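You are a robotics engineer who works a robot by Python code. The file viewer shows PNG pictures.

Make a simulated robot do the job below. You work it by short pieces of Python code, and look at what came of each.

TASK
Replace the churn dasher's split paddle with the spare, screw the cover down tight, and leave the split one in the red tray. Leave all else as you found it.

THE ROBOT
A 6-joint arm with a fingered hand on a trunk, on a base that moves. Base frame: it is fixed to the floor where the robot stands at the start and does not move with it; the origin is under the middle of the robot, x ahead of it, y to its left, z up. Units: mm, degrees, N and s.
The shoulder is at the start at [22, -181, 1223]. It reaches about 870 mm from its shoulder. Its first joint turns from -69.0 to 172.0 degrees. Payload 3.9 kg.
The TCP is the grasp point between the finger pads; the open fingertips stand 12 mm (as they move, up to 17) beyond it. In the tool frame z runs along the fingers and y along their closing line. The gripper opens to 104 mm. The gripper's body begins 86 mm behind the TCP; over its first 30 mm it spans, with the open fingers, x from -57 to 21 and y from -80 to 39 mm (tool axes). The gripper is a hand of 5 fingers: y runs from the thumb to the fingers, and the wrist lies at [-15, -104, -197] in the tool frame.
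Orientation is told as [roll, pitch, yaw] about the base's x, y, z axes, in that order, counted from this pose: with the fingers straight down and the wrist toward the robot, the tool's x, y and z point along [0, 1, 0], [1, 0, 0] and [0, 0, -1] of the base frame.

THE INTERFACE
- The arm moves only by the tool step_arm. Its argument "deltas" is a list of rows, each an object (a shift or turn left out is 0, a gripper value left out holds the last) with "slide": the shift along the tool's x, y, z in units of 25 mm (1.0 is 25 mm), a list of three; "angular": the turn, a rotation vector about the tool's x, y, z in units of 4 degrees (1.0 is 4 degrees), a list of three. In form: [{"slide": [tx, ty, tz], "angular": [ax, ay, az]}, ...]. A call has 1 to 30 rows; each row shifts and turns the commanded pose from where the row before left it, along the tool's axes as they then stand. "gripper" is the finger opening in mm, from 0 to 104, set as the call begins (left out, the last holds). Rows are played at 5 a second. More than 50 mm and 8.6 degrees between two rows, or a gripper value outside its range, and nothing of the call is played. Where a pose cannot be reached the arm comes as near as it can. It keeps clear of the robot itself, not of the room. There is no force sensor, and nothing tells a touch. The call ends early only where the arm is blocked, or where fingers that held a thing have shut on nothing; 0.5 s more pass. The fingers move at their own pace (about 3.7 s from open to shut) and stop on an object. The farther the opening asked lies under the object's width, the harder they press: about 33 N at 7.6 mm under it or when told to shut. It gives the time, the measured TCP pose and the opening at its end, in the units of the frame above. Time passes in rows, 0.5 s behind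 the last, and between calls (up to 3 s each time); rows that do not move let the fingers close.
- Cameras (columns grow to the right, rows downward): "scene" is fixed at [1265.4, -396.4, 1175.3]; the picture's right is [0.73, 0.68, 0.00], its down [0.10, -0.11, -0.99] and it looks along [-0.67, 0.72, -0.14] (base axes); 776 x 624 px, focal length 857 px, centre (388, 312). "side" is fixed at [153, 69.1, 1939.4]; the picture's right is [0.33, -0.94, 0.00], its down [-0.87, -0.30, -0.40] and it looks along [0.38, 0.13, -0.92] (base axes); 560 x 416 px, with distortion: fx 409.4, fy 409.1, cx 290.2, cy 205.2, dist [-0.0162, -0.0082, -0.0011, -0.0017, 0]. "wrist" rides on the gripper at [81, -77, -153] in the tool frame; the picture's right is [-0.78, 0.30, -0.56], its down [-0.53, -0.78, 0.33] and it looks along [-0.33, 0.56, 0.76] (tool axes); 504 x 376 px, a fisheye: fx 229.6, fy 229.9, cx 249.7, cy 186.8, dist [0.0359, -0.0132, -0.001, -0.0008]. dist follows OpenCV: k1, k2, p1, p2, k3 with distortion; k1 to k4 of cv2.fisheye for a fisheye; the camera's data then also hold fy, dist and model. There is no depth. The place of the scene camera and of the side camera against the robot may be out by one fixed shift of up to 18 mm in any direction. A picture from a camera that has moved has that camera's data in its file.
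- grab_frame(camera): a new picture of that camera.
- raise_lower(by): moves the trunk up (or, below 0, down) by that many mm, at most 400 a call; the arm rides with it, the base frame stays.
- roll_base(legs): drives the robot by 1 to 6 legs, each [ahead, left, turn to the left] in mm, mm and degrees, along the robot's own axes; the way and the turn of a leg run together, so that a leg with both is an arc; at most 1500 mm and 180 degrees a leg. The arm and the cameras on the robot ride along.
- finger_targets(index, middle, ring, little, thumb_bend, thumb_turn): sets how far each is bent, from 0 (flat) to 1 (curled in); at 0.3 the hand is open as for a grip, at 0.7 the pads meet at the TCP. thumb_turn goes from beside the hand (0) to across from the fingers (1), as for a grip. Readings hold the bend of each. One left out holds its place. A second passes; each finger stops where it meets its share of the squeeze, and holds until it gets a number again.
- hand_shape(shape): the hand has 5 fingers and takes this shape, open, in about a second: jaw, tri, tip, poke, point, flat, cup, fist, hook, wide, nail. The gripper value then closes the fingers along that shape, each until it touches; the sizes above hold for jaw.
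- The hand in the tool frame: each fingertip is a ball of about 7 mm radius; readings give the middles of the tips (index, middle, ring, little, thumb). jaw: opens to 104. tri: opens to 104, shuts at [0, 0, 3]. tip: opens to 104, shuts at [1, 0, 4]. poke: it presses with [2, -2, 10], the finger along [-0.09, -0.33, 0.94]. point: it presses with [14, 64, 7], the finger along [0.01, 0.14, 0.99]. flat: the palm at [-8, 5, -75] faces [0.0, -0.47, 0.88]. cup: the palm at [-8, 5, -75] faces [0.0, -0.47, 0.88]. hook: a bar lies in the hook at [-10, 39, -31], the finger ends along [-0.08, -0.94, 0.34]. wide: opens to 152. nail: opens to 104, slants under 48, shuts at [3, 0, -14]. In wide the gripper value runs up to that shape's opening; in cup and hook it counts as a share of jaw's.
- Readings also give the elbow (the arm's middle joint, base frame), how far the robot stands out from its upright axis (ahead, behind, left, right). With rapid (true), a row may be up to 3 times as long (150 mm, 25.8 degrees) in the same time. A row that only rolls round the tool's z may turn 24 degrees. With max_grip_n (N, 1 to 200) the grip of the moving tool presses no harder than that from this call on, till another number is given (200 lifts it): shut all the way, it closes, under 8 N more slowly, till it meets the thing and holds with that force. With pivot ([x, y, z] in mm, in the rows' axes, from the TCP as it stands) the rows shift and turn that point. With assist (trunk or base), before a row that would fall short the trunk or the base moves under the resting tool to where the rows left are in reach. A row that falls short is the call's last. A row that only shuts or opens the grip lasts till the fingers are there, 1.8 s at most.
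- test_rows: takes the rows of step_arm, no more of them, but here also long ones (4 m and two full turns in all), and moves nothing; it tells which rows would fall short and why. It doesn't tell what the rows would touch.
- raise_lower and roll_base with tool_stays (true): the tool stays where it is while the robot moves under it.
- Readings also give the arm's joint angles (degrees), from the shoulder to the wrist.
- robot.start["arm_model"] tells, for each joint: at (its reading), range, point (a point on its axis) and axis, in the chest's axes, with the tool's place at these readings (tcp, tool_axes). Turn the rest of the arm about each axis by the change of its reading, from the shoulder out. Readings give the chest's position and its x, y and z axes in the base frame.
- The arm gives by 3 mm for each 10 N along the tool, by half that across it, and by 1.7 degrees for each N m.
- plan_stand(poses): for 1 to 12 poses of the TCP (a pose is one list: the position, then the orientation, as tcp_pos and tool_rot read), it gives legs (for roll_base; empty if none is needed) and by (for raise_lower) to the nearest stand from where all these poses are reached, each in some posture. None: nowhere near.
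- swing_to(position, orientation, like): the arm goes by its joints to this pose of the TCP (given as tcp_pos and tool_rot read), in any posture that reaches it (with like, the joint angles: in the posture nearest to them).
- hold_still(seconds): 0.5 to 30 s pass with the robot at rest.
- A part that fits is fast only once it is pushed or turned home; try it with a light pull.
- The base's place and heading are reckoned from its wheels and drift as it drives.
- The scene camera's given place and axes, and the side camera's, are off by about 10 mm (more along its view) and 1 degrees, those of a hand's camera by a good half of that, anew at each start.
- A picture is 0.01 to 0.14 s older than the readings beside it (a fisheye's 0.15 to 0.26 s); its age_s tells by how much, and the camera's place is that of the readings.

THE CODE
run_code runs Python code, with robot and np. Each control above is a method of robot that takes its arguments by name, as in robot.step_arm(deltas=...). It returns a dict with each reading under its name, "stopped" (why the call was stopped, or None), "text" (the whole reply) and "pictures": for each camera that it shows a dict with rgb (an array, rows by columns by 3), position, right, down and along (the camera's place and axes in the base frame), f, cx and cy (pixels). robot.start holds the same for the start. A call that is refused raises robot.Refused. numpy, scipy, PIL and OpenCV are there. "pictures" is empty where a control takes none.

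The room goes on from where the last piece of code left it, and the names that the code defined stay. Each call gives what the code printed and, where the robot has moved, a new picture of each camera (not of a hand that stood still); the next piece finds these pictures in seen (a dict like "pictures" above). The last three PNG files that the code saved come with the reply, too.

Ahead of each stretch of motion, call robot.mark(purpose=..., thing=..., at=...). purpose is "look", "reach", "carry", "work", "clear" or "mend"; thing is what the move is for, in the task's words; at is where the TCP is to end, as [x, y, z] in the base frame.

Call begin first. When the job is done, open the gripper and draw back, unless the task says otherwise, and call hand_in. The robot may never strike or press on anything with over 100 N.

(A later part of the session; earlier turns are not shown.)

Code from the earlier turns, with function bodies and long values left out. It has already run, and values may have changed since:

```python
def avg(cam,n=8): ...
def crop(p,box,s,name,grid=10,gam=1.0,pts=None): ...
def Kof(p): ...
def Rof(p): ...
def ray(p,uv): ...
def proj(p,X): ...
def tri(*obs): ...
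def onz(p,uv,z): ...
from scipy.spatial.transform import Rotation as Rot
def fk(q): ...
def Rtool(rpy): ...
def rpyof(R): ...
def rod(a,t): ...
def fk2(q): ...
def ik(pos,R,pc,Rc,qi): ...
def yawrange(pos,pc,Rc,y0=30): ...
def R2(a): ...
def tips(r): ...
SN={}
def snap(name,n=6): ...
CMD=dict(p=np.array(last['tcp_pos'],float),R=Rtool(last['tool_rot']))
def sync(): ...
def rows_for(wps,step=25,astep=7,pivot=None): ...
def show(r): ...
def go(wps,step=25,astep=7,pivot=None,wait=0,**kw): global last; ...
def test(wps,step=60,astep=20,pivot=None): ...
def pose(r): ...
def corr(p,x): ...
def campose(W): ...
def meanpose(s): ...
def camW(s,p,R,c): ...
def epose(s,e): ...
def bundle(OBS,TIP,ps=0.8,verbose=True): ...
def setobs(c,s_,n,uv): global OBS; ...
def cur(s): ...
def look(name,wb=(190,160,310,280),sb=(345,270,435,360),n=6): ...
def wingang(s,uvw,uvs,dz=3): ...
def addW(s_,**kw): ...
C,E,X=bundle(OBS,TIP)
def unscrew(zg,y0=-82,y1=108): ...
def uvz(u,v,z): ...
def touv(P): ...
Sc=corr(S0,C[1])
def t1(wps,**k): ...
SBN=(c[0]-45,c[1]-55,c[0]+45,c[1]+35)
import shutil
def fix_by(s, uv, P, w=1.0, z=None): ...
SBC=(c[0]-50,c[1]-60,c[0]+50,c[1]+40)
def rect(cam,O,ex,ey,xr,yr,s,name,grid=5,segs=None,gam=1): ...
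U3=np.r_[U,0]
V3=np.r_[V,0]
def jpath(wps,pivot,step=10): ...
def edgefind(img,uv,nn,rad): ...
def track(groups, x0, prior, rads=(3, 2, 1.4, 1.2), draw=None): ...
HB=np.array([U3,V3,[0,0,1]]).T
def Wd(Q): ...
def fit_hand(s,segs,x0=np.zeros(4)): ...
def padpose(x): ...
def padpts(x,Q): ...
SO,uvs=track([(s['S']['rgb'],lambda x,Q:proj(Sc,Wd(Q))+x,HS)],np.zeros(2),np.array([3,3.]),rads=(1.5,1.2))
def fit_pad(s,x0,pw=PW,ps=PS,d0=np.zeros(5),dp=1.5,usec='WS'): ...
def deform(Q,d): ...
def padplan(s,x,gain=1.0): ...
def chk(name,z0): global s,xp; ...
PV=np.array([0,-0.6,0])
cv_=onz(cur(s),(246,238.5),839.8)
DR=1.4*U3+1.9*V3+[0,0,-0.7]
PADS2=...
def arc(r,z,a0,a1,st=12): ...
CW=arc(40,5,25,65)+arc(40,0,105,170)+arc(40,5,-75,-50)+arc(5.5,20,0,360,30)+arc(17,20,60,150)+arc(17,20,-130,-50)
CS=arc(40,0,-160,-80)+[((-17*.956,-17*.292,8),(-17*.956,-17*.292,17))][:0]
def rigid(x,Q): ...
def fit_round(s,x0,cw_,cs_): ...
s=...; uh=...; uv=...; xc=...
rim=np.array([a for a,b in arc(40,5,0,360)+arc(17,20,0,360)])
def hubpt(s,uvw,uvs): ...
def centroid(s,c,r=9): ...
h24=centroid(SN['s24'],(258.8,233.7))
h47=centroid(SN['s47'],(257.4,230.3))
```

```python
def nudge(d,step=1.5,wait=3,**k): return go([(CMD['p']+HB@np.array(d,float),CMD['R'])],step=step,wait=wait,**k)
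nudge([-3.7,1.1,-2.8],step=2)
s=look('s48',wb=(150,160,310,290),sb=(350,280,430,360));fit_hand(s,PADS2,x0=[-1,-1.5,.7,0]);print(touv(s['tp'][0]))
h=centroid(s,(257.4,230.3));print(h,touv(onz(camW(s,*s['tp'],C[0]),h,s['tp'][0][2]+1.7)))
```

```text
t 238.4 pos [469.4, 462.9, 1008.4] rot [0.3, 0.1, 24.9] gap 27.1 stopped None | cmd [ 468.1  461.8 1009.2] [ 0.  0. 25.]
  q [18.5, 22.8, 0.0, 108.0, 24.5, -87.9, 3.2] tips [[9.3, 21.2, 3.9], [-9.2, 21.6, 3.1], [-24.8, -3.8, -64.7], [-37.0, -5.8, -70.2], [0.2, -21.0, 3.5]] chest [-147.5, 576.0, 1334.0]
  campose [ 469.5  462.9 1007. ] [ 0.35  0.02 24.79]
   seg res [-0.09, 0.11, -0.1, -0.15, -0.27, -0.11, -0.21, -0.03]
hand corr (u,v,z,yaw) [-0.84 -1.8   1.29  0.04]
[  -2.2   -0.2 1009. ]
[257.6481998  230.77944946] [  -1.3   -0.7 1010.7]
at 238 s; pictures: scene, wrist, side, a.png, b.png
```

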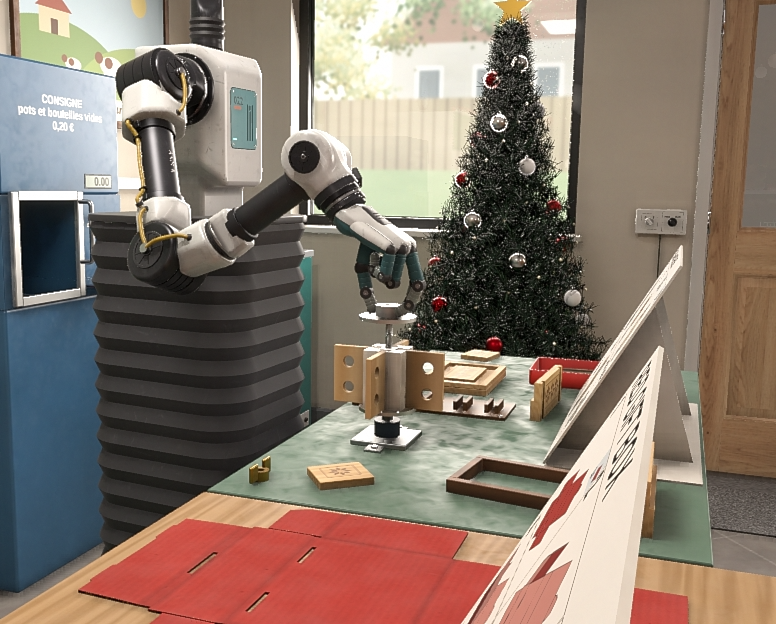

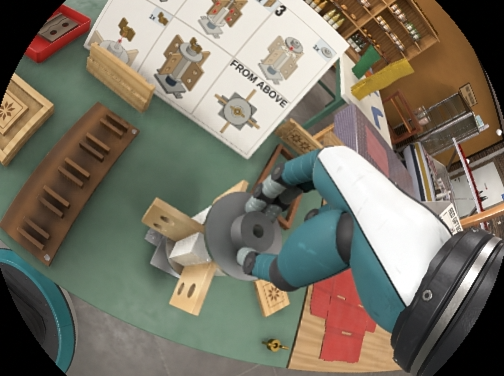

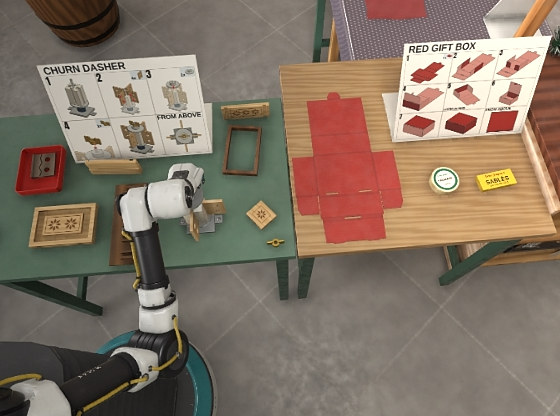

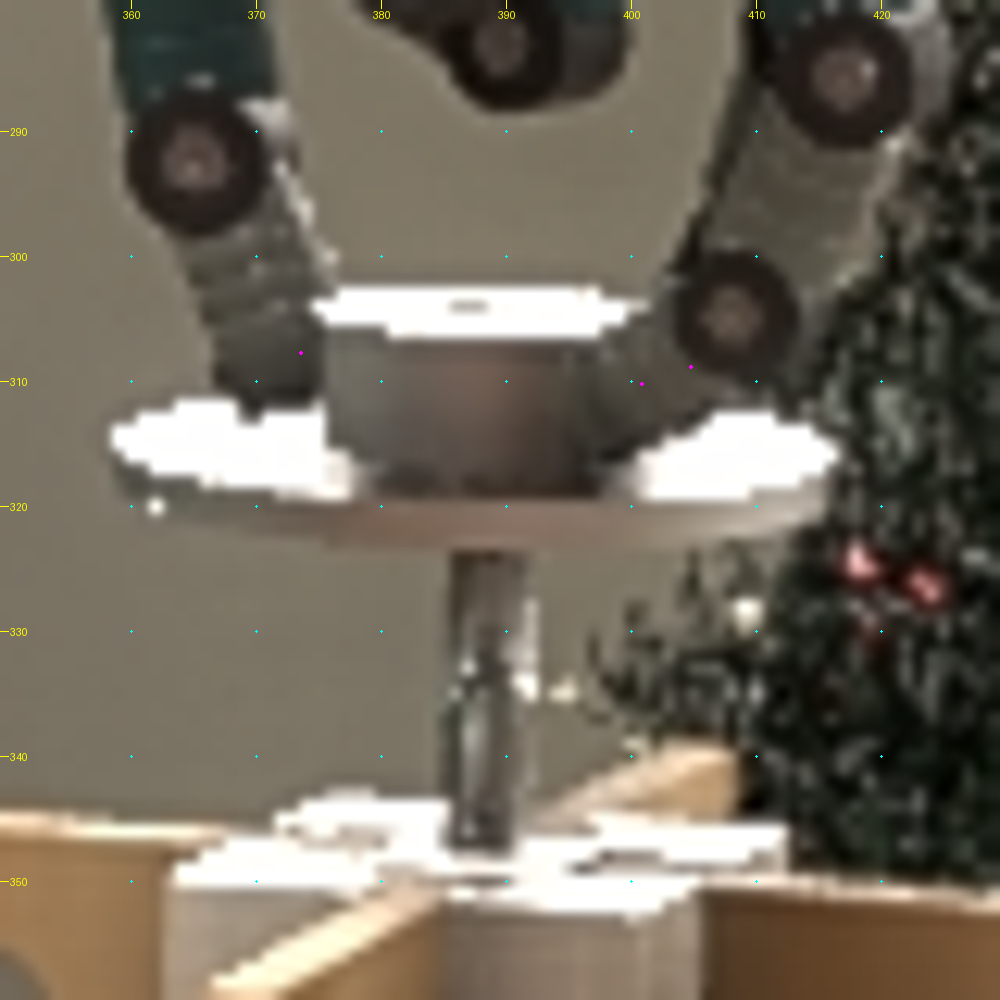

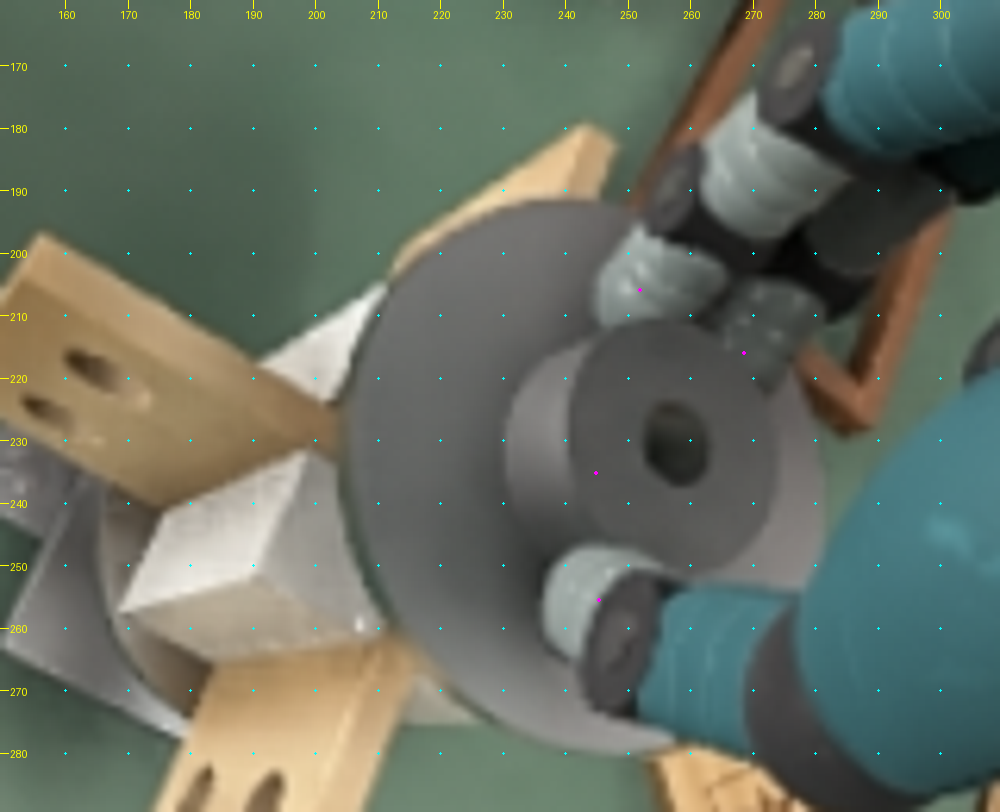

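```python
robot.mark(purpose='work',thing='cover (slide down the stud)',at=uvz(0,0,967))
p1=CMD['p']+HB@[0.95,0.55,-0.8]
go([(p1,CMD['R'],2),(p1+[0,0,-7],CMD['R'],1.2)],wait=2)
s=look('s49',wb=(150,160,310,290),sb=(350,280,430,360));fit_hand(s,PADS2,x0=[-1,-1.5,.7,0]);print(touv(s['tp'][0]))
h=centroid(s,(257.4,230.3));print(h,touv(onz(camW(s,*s['tp'],C[0]),h,s['tp'][0][2]+1.7)))
```

```text
t 240.3 pos [468.9, 464.4, 1001.1] rot [0.3, 0.1, 24.9] gap 26.8 stopped None | cmd [ 468.7  462.7 1001.4] [ 0.  0. 25.]
  q [18.1, 22.0, 0.0, 107.2, 23.7, -86.9, 2.6] tips [[9.3, 21.2, 3.9], [-9.2, 21.6, 3.1], [-24.8, -3.8, -64.7], [-37.0, -5.8, -70.2], [0.2, -21.0, 3.5]] chest [-147.3, 575.9, 1334.0]
  campose [ 469.3  464.9 1000.8] [ 0.29  0.1  24.84]
   seg res [-0.12, 0.07, -0.04, -0.19, -0.17, -0.15, -0.12, 0.11]
hand corr (u,v,z,yaw) [ 0.17 -2.48  0.19 -0.01]
[  -0.8    0.8 1001.1]
[257.50877541 230.56586224] [   0.1    0.5 1002.8]
at 240 s; pictures: scene, wrist, side, a.png, b.png
```

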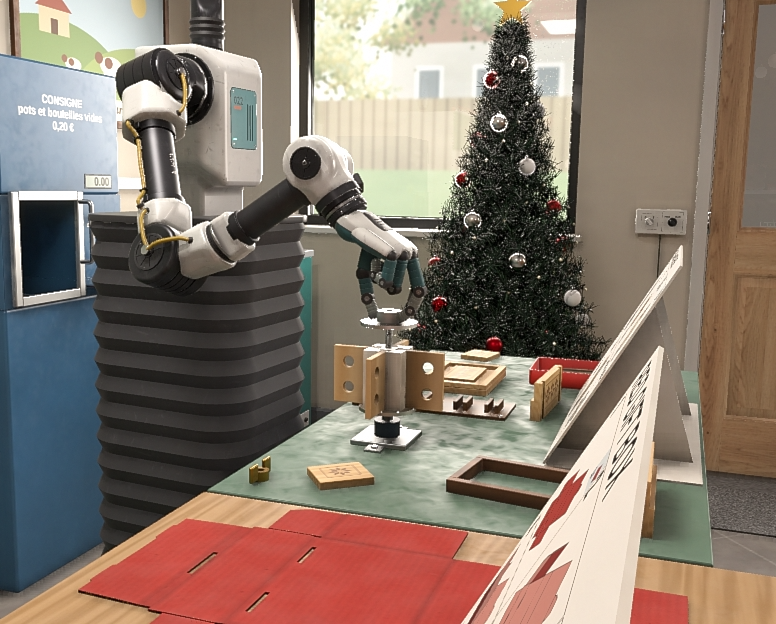

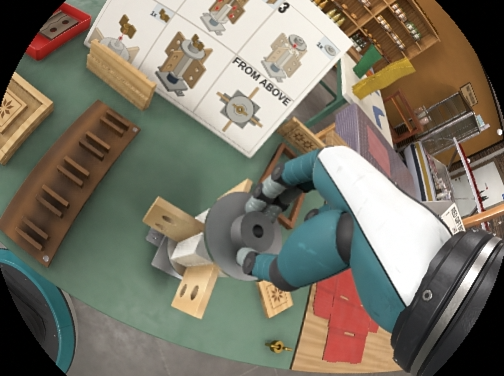

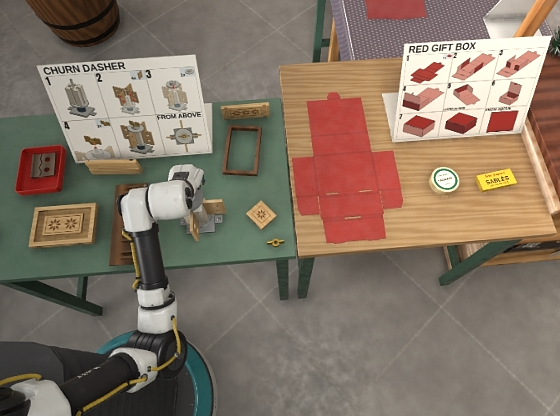

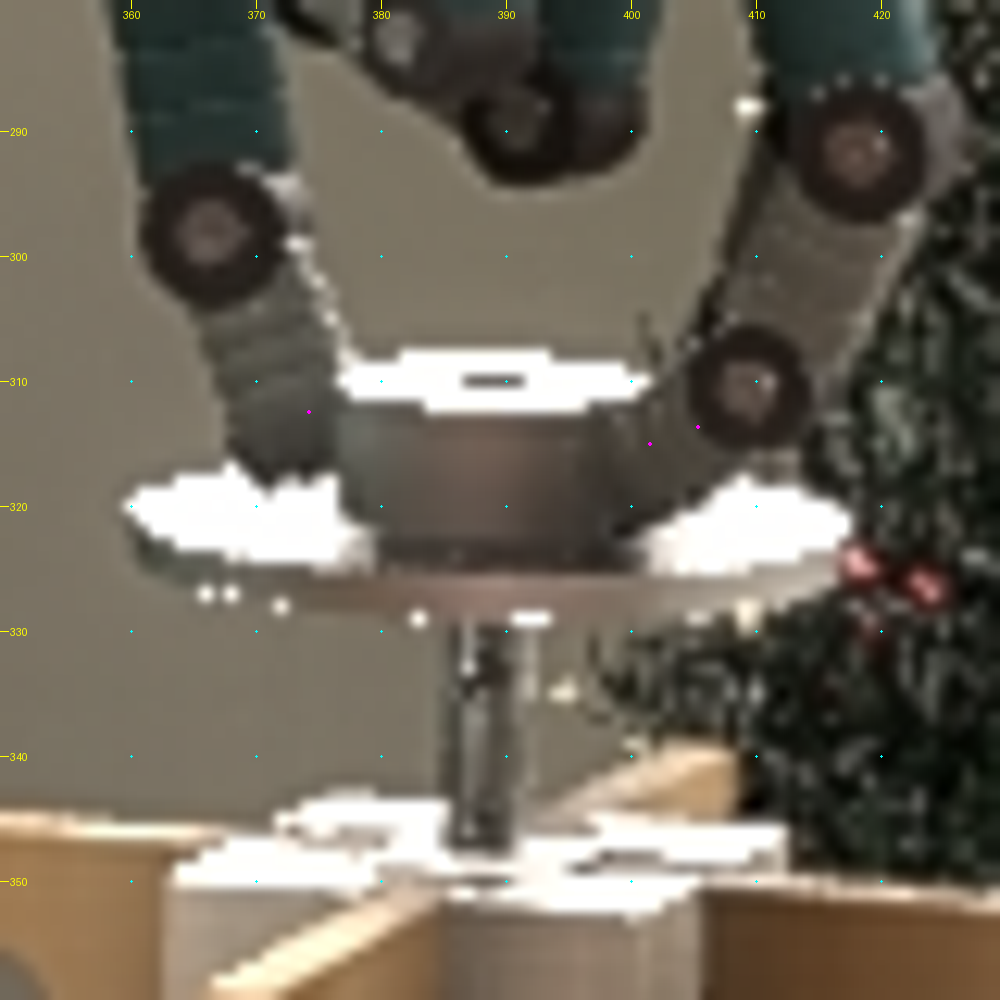

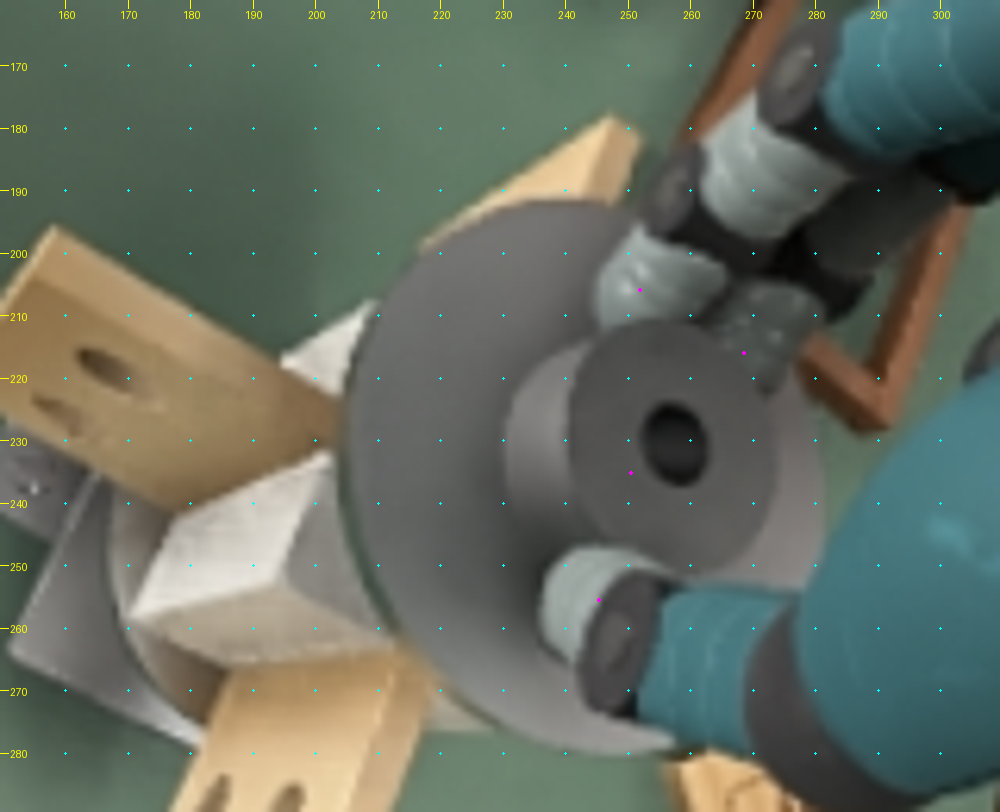

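```python
p1=CMD['p']+HB@[0,-0.3,-29]
go([(p1,CMD['R'],4),(p1+[0,0,-5.8],CMD['R'],1.5)],wait=1)
robot.mark(purpose='clear',thing='cover',at=uvz(0,0,1010))
go([],gripper=46,wait=1)
s=look('s50',wb=(150,160,310,290),sb=(345,280,435,370));fit_hand(s,PADS2[:6]+PADS2[7:],x0=[-1,-1.5,.7,0]);print(touv(s['tp'][0]))
crop(SN['s20']['W'],(215,195,295,270),13,'c.png')
```

```text
t 243.0 pos [470.5, 463.4, 968.2] rot [0.2, 0.0, 24.9] gap 27.7 stopped None | cmd [468.8 462.4 966.6] [ 0.  0. 25.]
  q [15.7, 20.7, 0.0, 104.0, 22.3, -81.6, 0.9] tips [[8.8, 20.1, 3.3], [-9.2, 21.6, 3.1], [-24.8, -3.8, -64.7], [-37.0, -5.8, -70.2], [0.6, -21.5, 3.6]] chest [-147.9, 575.8, 1334.0]
t 244.6 pos [469.3, 465.1, 967.1] rot [0.3, -0.1, 25.0] gap 49.0 stopped None | cmd [468.8 462.4 966.6] [ 0.  0. 25.]
  q [15.6, 20.8, 0.0, 104.0, 22.5, -81.4, 1.0] tips [[8.9, 29.7, 3.6], [-9.7, 32.7, 3.2], [-24.9, -6.8, -56.9], [-35.9, -7.6, -61.9], [1.1, -32.2, 3.6]] chest [-147.7, 577.0, 1334.3]
  campose [470.  465.1 966.8] [ 0.38 -0.21 24.81]
   seg res [-0.06, 0.1, -0.04, -0.22, -0.09, -0.02, 0.3]
hand corr (u,v,z,yaw) [-1.14 -1.55  0.67 -0.  ]
[ -1.4   1.9 967.6]
at 245 s; pictures: scene, wrist, side, a.png, b.png, c.png
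```

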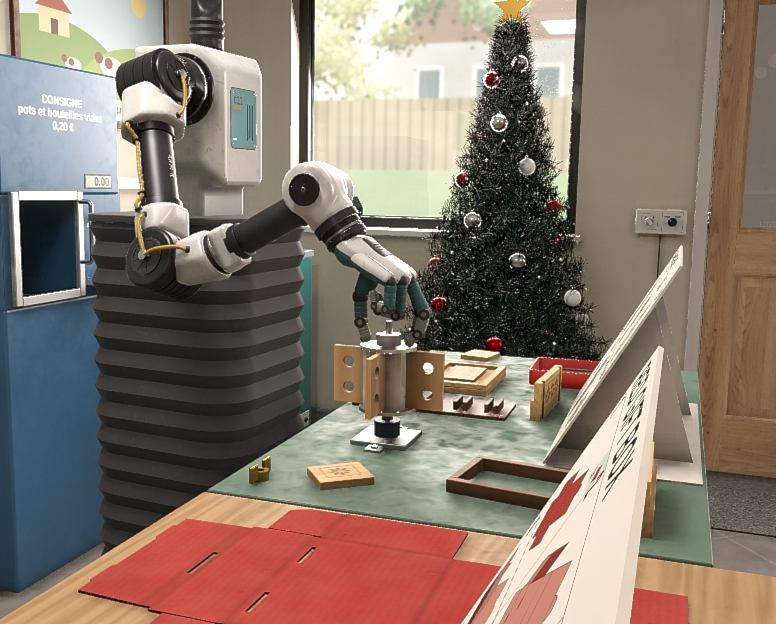

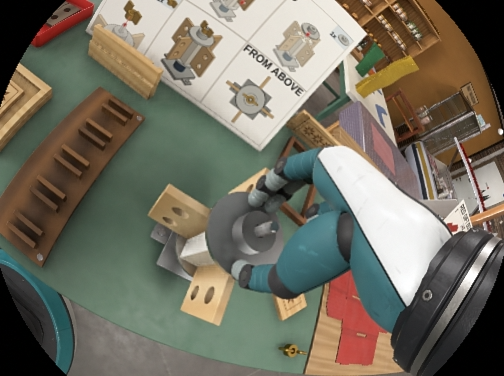

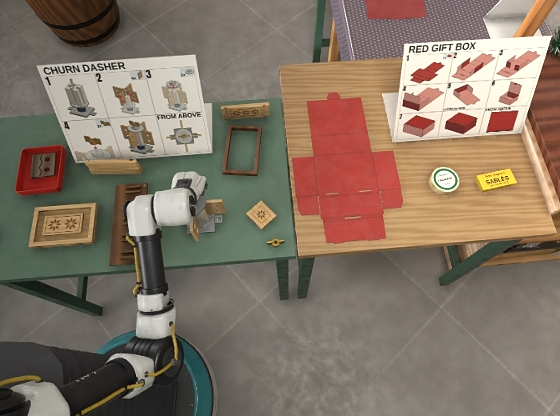

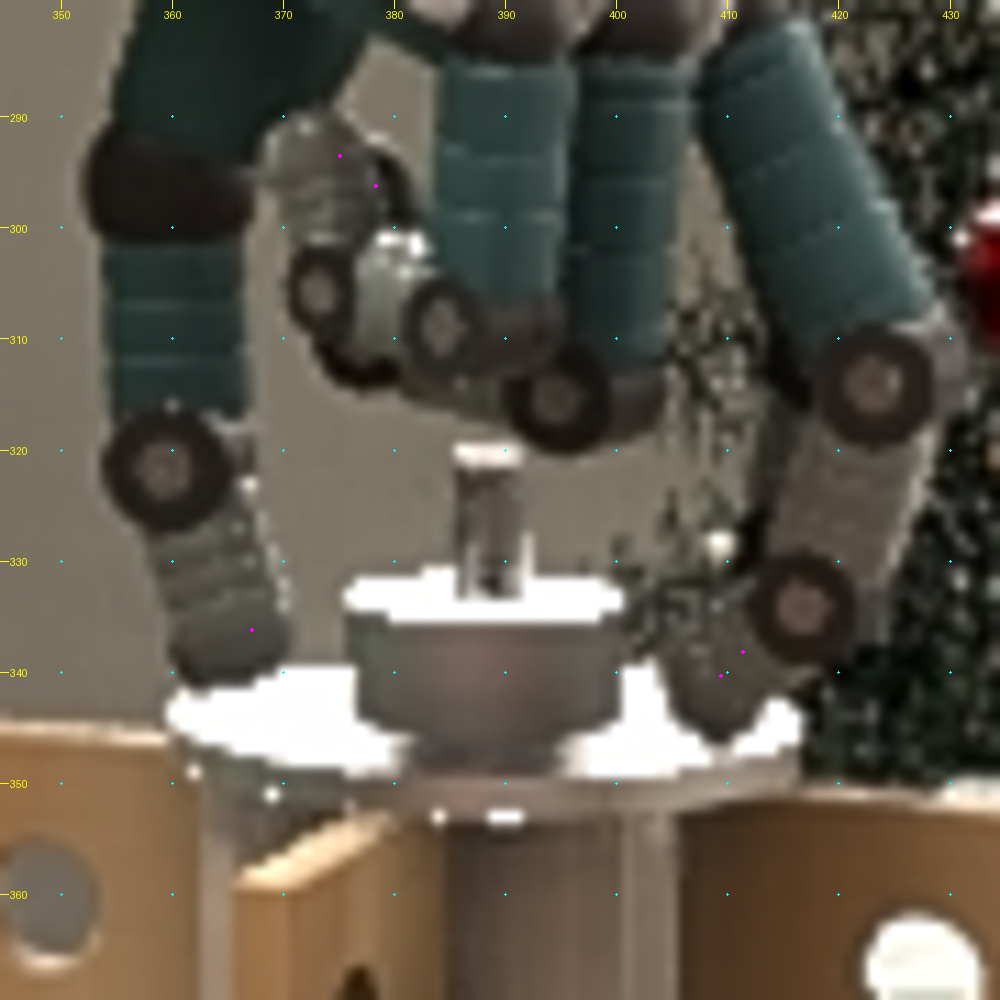

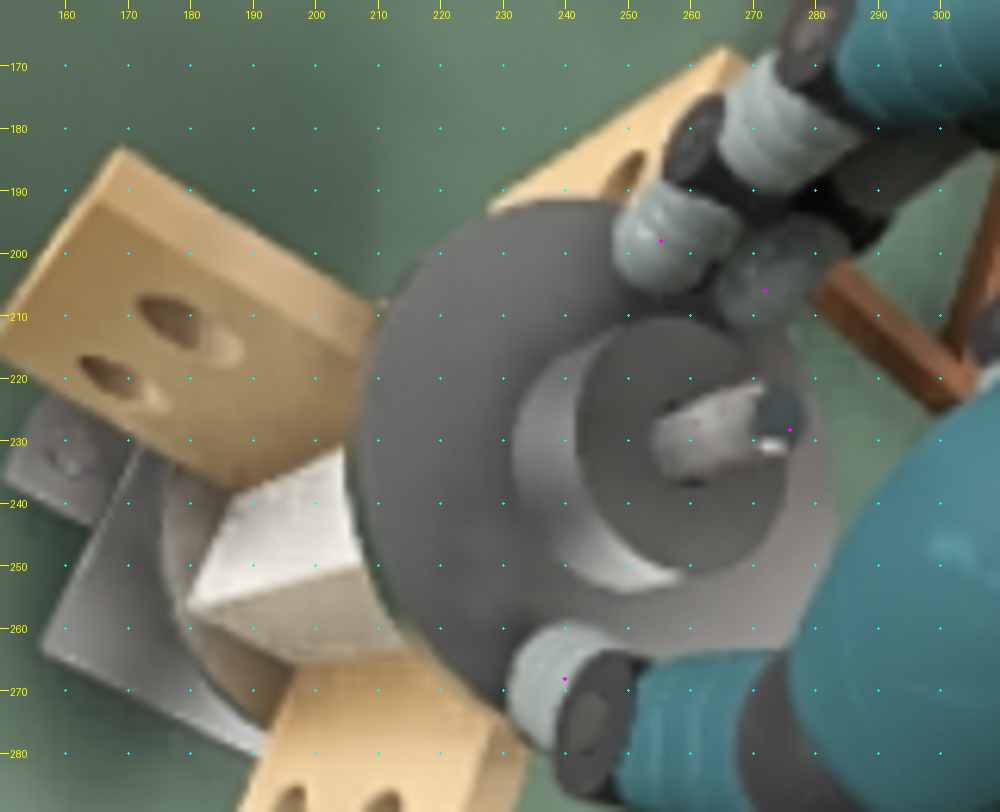

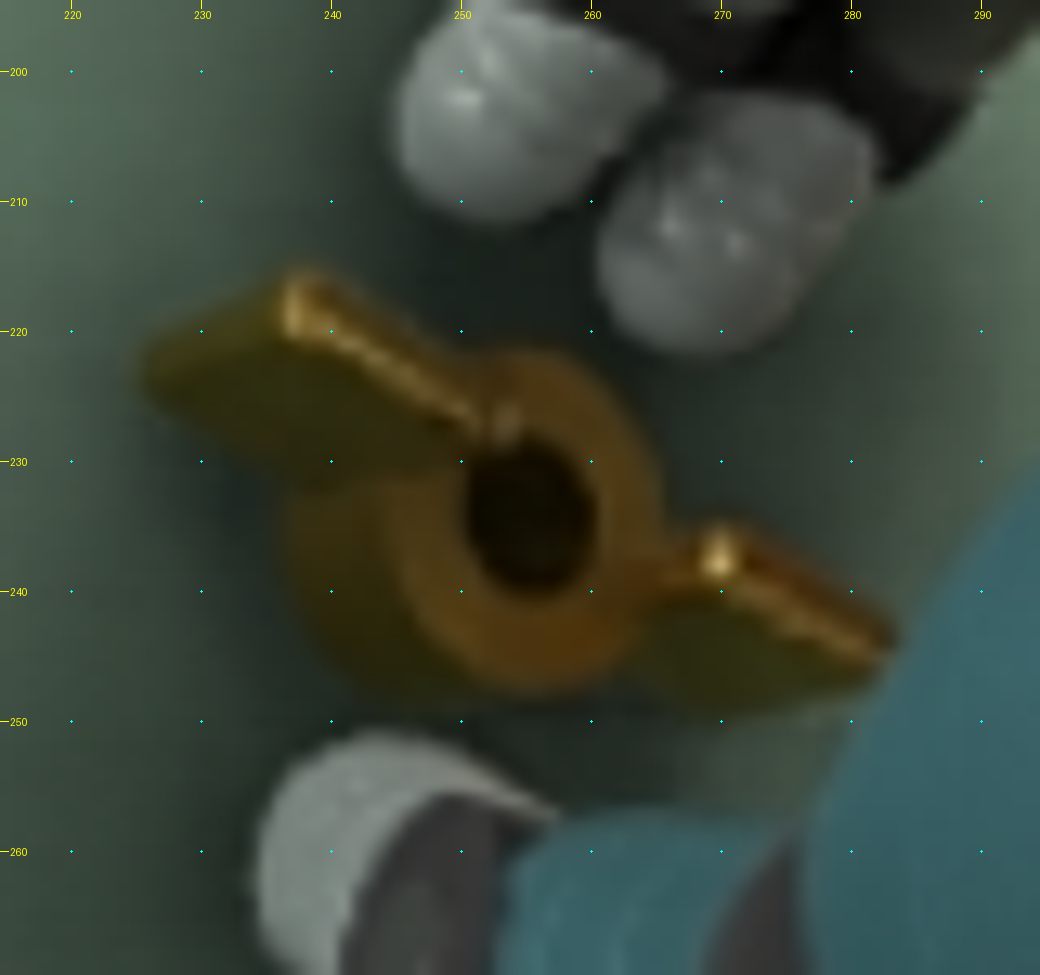

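```python
CMD['p'],CMD['R']=s['tp'][0].copy(),s['tp'][1].copy();PV=np.array([0,-0.4,0])
robot.mark(purpose='reach',thing='wing nut',at=uvz(-89,-210,833))
go([(uvz(-1,1,1008),[0,0,25],12),(uvz(-12,-25,1018),[0,0,25],18),(uvz(-50,-120,1005),[0,0,25]),(uvz(-83,-197,940),[0,0,25]),(uvz(-89,-210,875),[0,0,25],22),(uvz(-89,-210,850),[0,0,25],10)],pivot=PV,step=28,wait=2)
s=look('s51',wb=(190,180,300,290),sb=SBN)
```

```text
STOPPED t: 245.3
tcp_pos: [470.6, 463.2, 979.6]
tool_rot: [0.3, 0.0, 24.9]
finger_gap: 46.5
shape: tri
bend: [0.51, 0.53, 0.96, 0.97, 0.51, 1.0]
fingertips: [[9.5, 30.9, 3.4], [-9.0, 29.4, 4.0], [-25.3, -7.7, -56.9], [-36.1, -7.6, -62.3], [0.0, -33.3, 2.7]]
joint angles: [16.6, 21.4, 0.0, 105.1, 23.0, -83.4, 1.6]
elbow: [103.5, 349.6, 1046.6]
joints allow a turn about the tool's z of: [110.0, -90.0]
trunk travel left (down, up): [-437.0, 20.0]
robot x, y, heading: [-121.2, 589.7, 20.2]
stands out: [578.0, 290.0, 292.0, 387.0]
chest position: [-147.5, 576.0, 1333.8]
chest axes: [[0.9377, 0.3476, -0.0024], [-0.3475, 0.9377, 0.0028], [0.0032, -0.0018, 1.0]]
stopped in row 2: the held thing left the tool; the commanded pose is now the measured one
  campose [471.5 463.7 978.6] [ 0.26  0.01 24.86]
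at 245 s; pictures: scene, wrist, side, a.png, b.png
```

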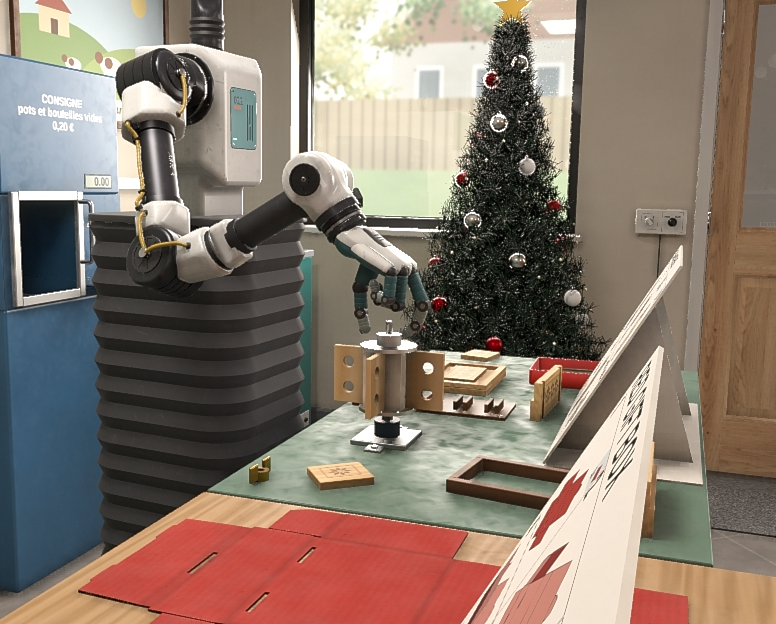

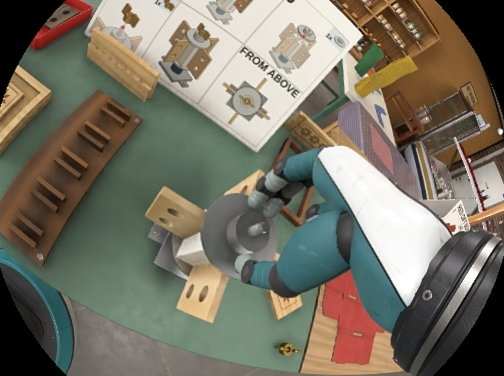

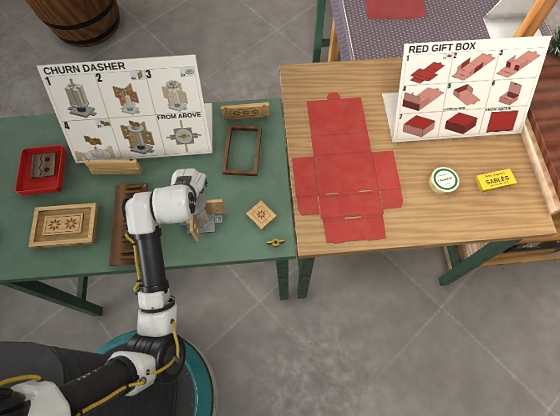

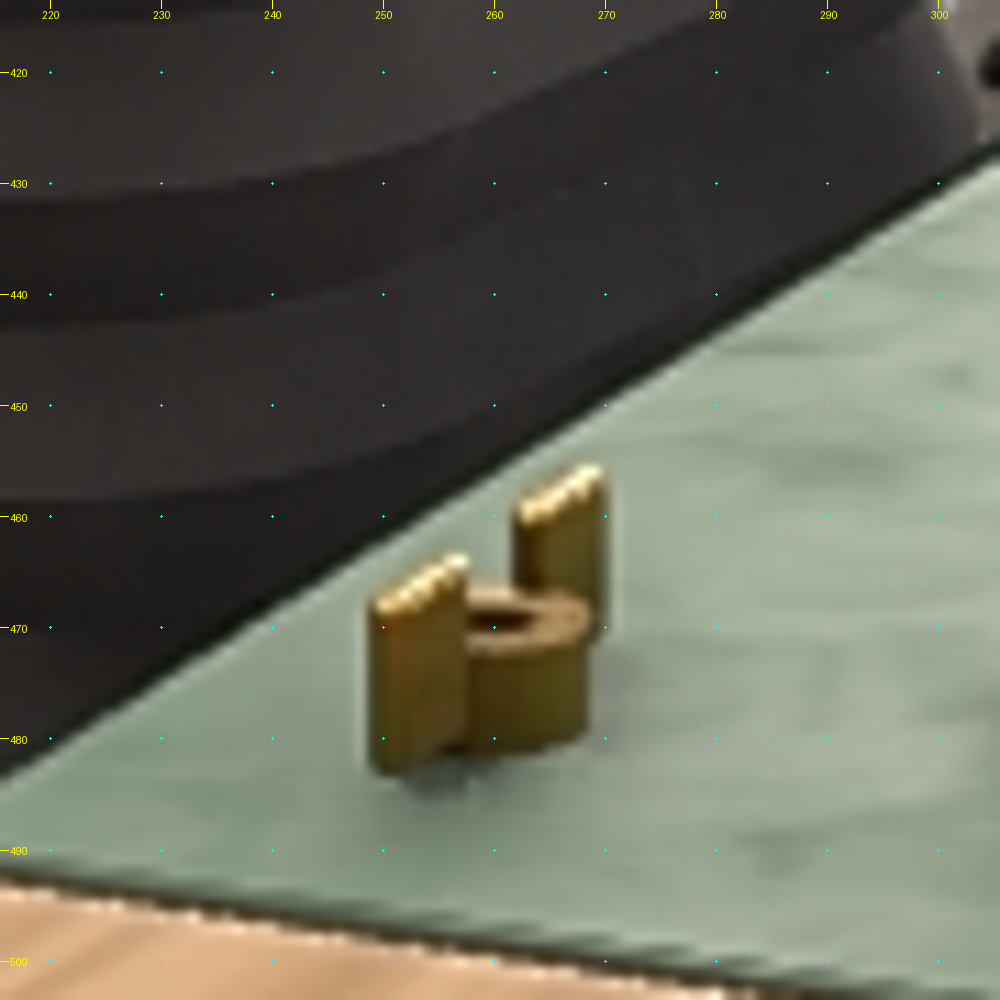

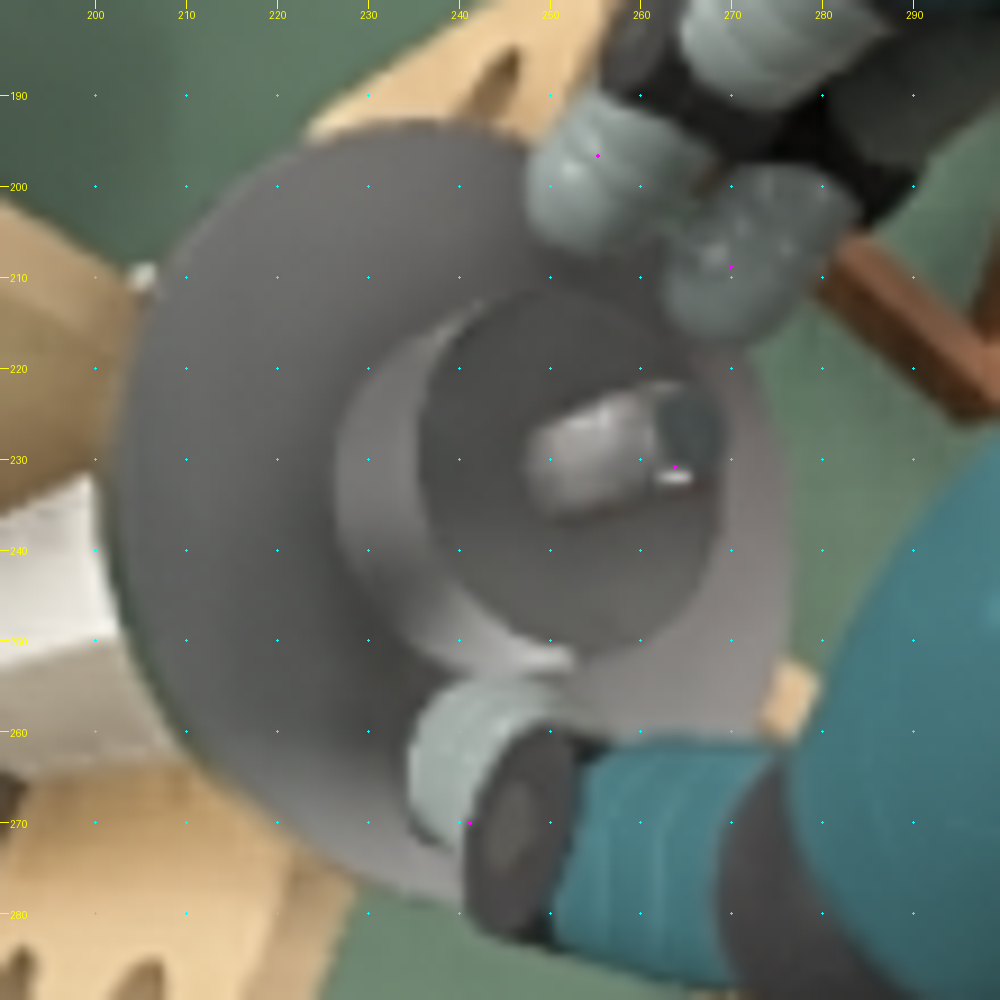

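```python
CMD['p']=meanpose(SN['s51'])[0]-DR
go([(uvz(-1,1,1008),[0,0,25],12),(uvz(-12,-25,1018),[0,0,25],18),(uvz(-50,-120,1005),[0,0,25]),(uvz(-83,-197,940),[0,0,25]),(uvz(-89,-210,875),[0,0,25],22),(uvz(-89,-210,850),[0,0,25],10)],pivot=PV,step=28,wait=2,gripper=36)
s=look('s52',wb=(190,180,300,290),sb=SBN)
crop(s['S'],(325,305,465,430),8,'c.png')
```

```text
t 249.8 pos [480.2, 238.4, 849.9] rot [-0.1, 0.0, 24.9] gap 33.6 stopped None | cmd [480.6 234.3 850. ] [ 0.  0. 25.]
  q [5.1, 46.6, 0.0, 75.2, 58.5, -49.2, -20.3] tips [[9.7, 26.7, 3.5], [-8.3, 23.9, 3.7], [-24.9, -7.2, -55.0], [-35.8, -8.2, -60.7], [0.0, -25.8, 2.7]] chest [-147.7, 573.9, 1334.3]
  campose [479.4 239.1 849.2] [-0.04 -0.12 24.9 ]
at 250 s; pictures: scene, wrist, side, a.png, b.png, c.png
```

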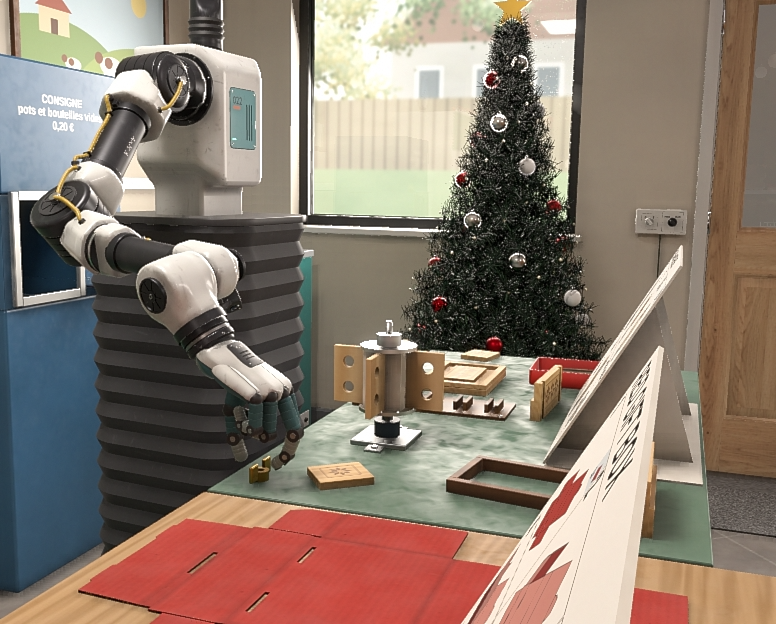

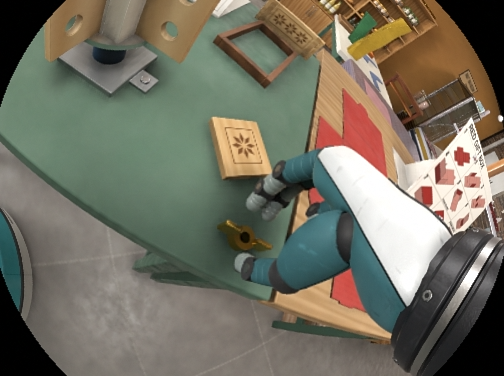

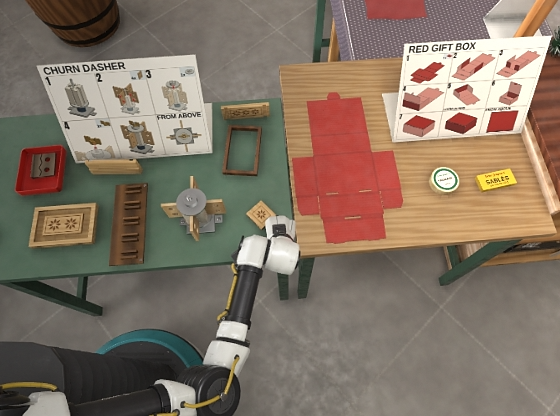

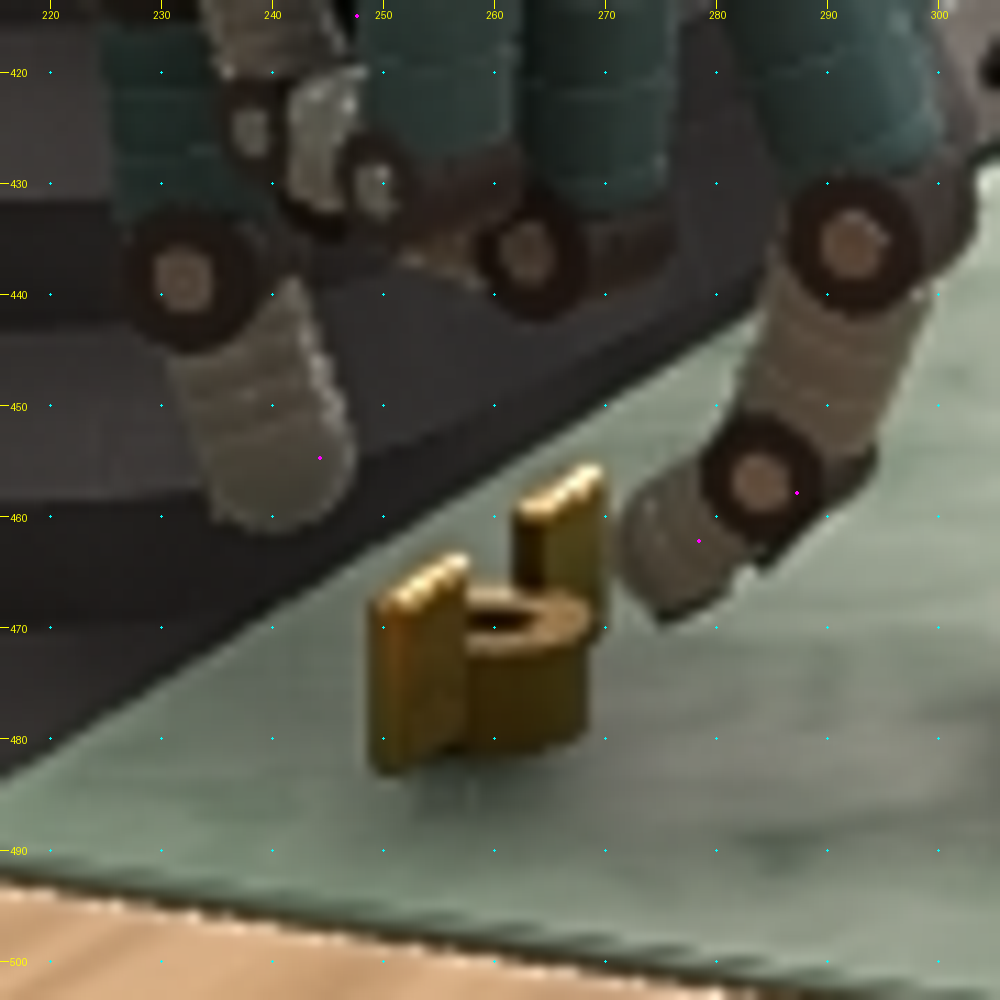

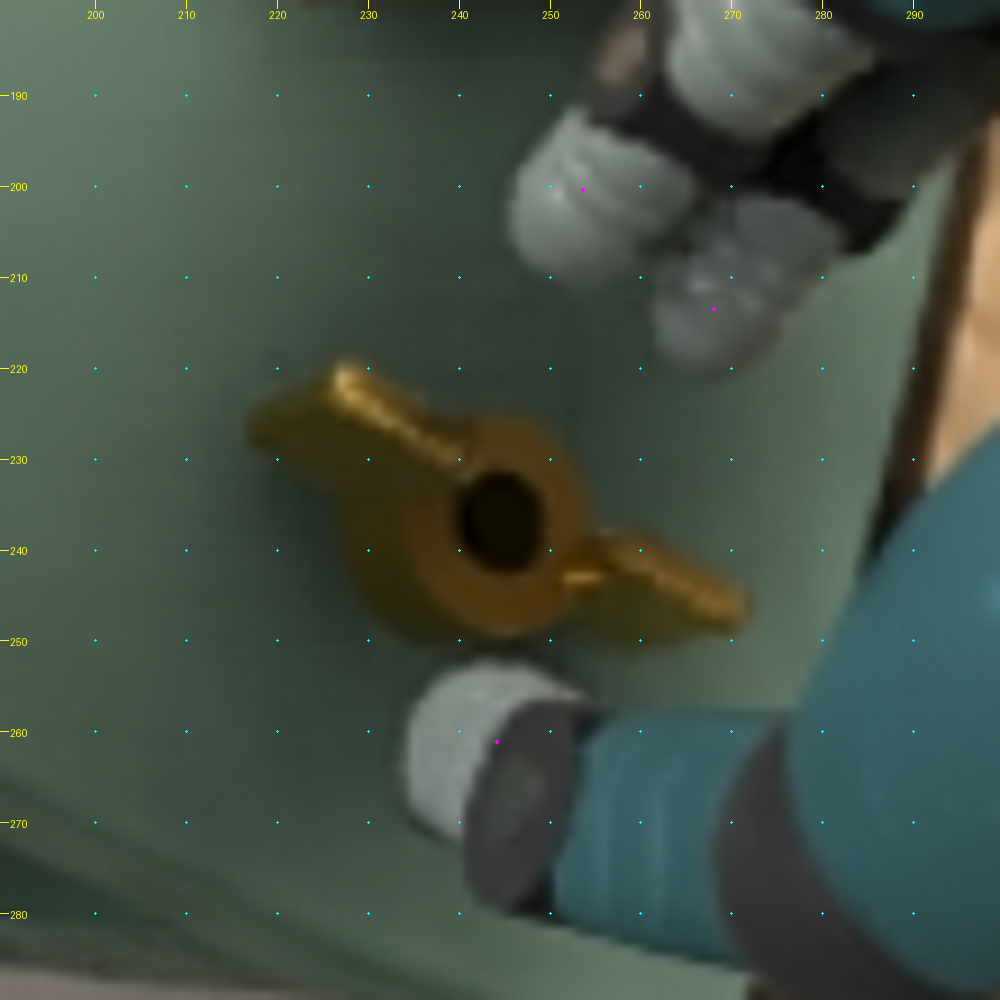

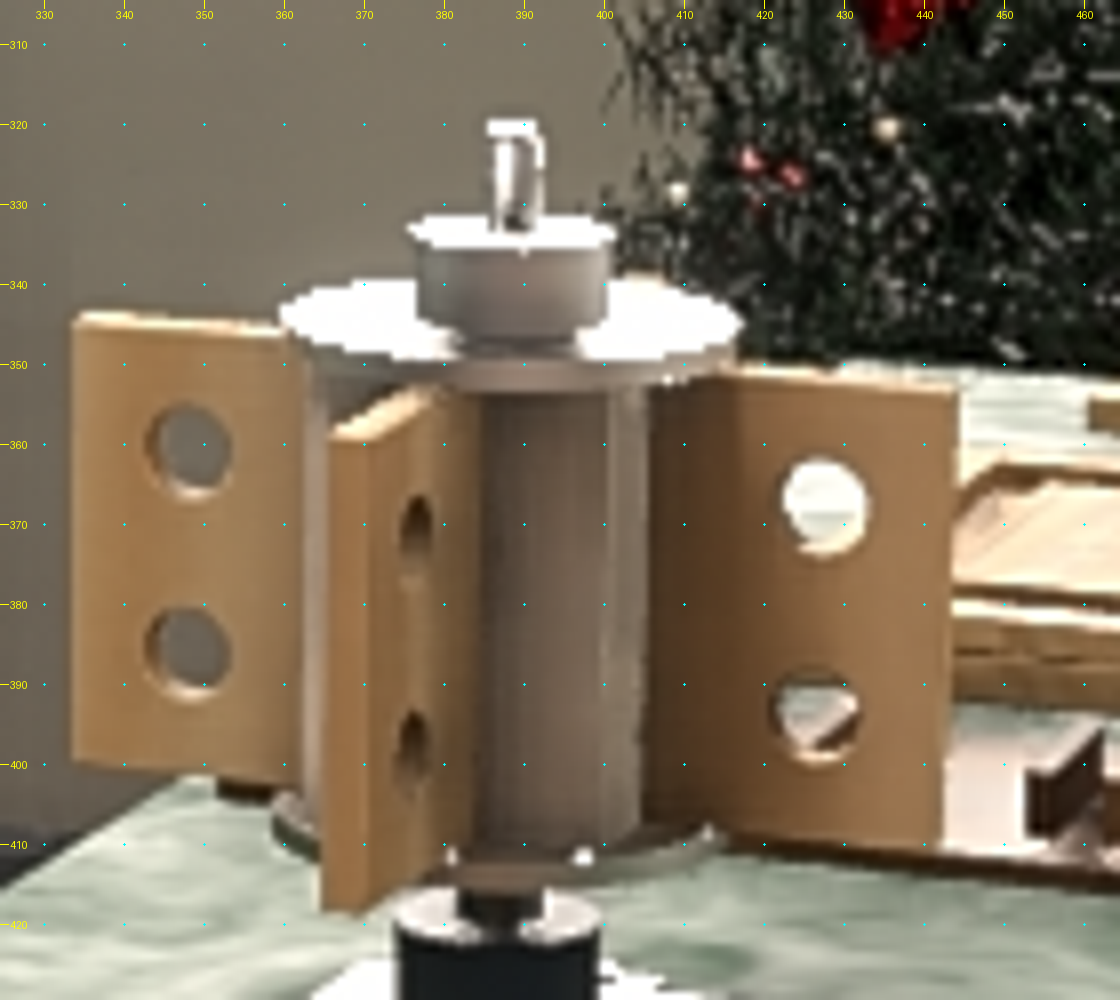

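```python
s=SN['s52'];CMD['p'],CMD['R']=[a.copy() for a in meanpose(s)]
nt=onz(cur(s),(244.5,237),CMD['p'][2]-17.7);print(CMD['R'].T@(nt-CMD['p']))
p20,R20=meanpose(SN['s20']);print(R20.T@(onz(cur(SN['s20']),(255.4,234.4),p20[2]-.7)-p20))
go([([nt[0],nt[1],CMD['p'][2]-17.0],[0,0,25])],pivot=PV,step=4)
robot.mark(purpose='carry',thing='wing nut (onto the stud)',at=uvz(0,0,988))
go([],gripper=0,wait=4,max_grip_n=10)
s=look('s53',wb=(190,180,300,290),sb=SBN);shutil.copy('b.png','c.png')
CMD['p']=CMD['p']-DR-[0,1.2,0]
go([(uvz(-89,-210,860),[0,0,25],9),(uvz(-83,-197,945),[0,0,32]),(uvz(-50,-120,1012),[0,0,65]),(uvz(-8,-20,1022),[0,0,100],18),(uvz(0,0,1016),[0,0,104],10),(uvz(0,0,1006),[0,0,104],4)],pivot=PV,step=22,wait=3)
s=look('s54',wb=(130,150,310,330),sb=(360,285,420,345))
```

```text
[-1.1230526  -1.01057464 17.66523685]
[-0.81287464 -1.82701492  0.6597671 ]
t 251.2 pos [480.2, 234.7, 832.9] rot [-0.1, 0.0, 24.9] gap 33.6 stopped None | cmd [479.8 237.5 832.6] [ 0.  0. 25.]
  q [6.7, 44.8, 0.0, 71.2, 58.8, -48.2, -24.0] tips [[9.7, 26.7, 3.5], [-8.3, 23.9, 3.7], [-24.9, -7.2, -55.0], [-35.8, -8.2, -60.7], [0.0, -25.8, 2.7]] chest [-147.7, 573.9, 1334.3]
t 253.2 pos [480.2, 234.7, 833.0] rot [-0.1, 0.0, 24.9] gap 14.2 stopped None | cmd [479.8 237.5 832.6] [ 0.  0. 25.]
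  q [6.7, 44.8, 0.0, 71.2, 58.8, -48.2, -23.9] tips [[8.5, 12.6, 4.2], [-8.8, 12.3, 4.2], [-23.7, -7.3, -63.1], [-35.9, -6.2, -68.5], [1.0, -17.3, 2.8]] chest [-147.8, 573.9, 1334.3]
  campose [480.8 235.  832.6] [-0.14 -0.17 24.75]
t 258.9 pos [472.2, 463.4, 1006.7] rot [0.1, 0.1, 104.1] gap 14.0 stopped None | cmd [ 471.2  462.5 1006. ] [  0.   0. 104.]
  q [40.6, 26.7, 0.0, 75.1, 62.8, -112.0, -74.0] tips [[9.1, 13.6, 4.1], [-9.1, 12.2, 3.5], [-24.8, -3.7, -65.3], [-37.2, -6.2, -70.3], [-0.7, -17.2, 2.6]] chest [-146.6, 576.4, 1335.0]
  campose [ 473.5  462.6 1005.7] [  0.13  -0.06 104.13]
at 259 s; pictures: scene, wrist, side, c.png, a.png, b.png
```

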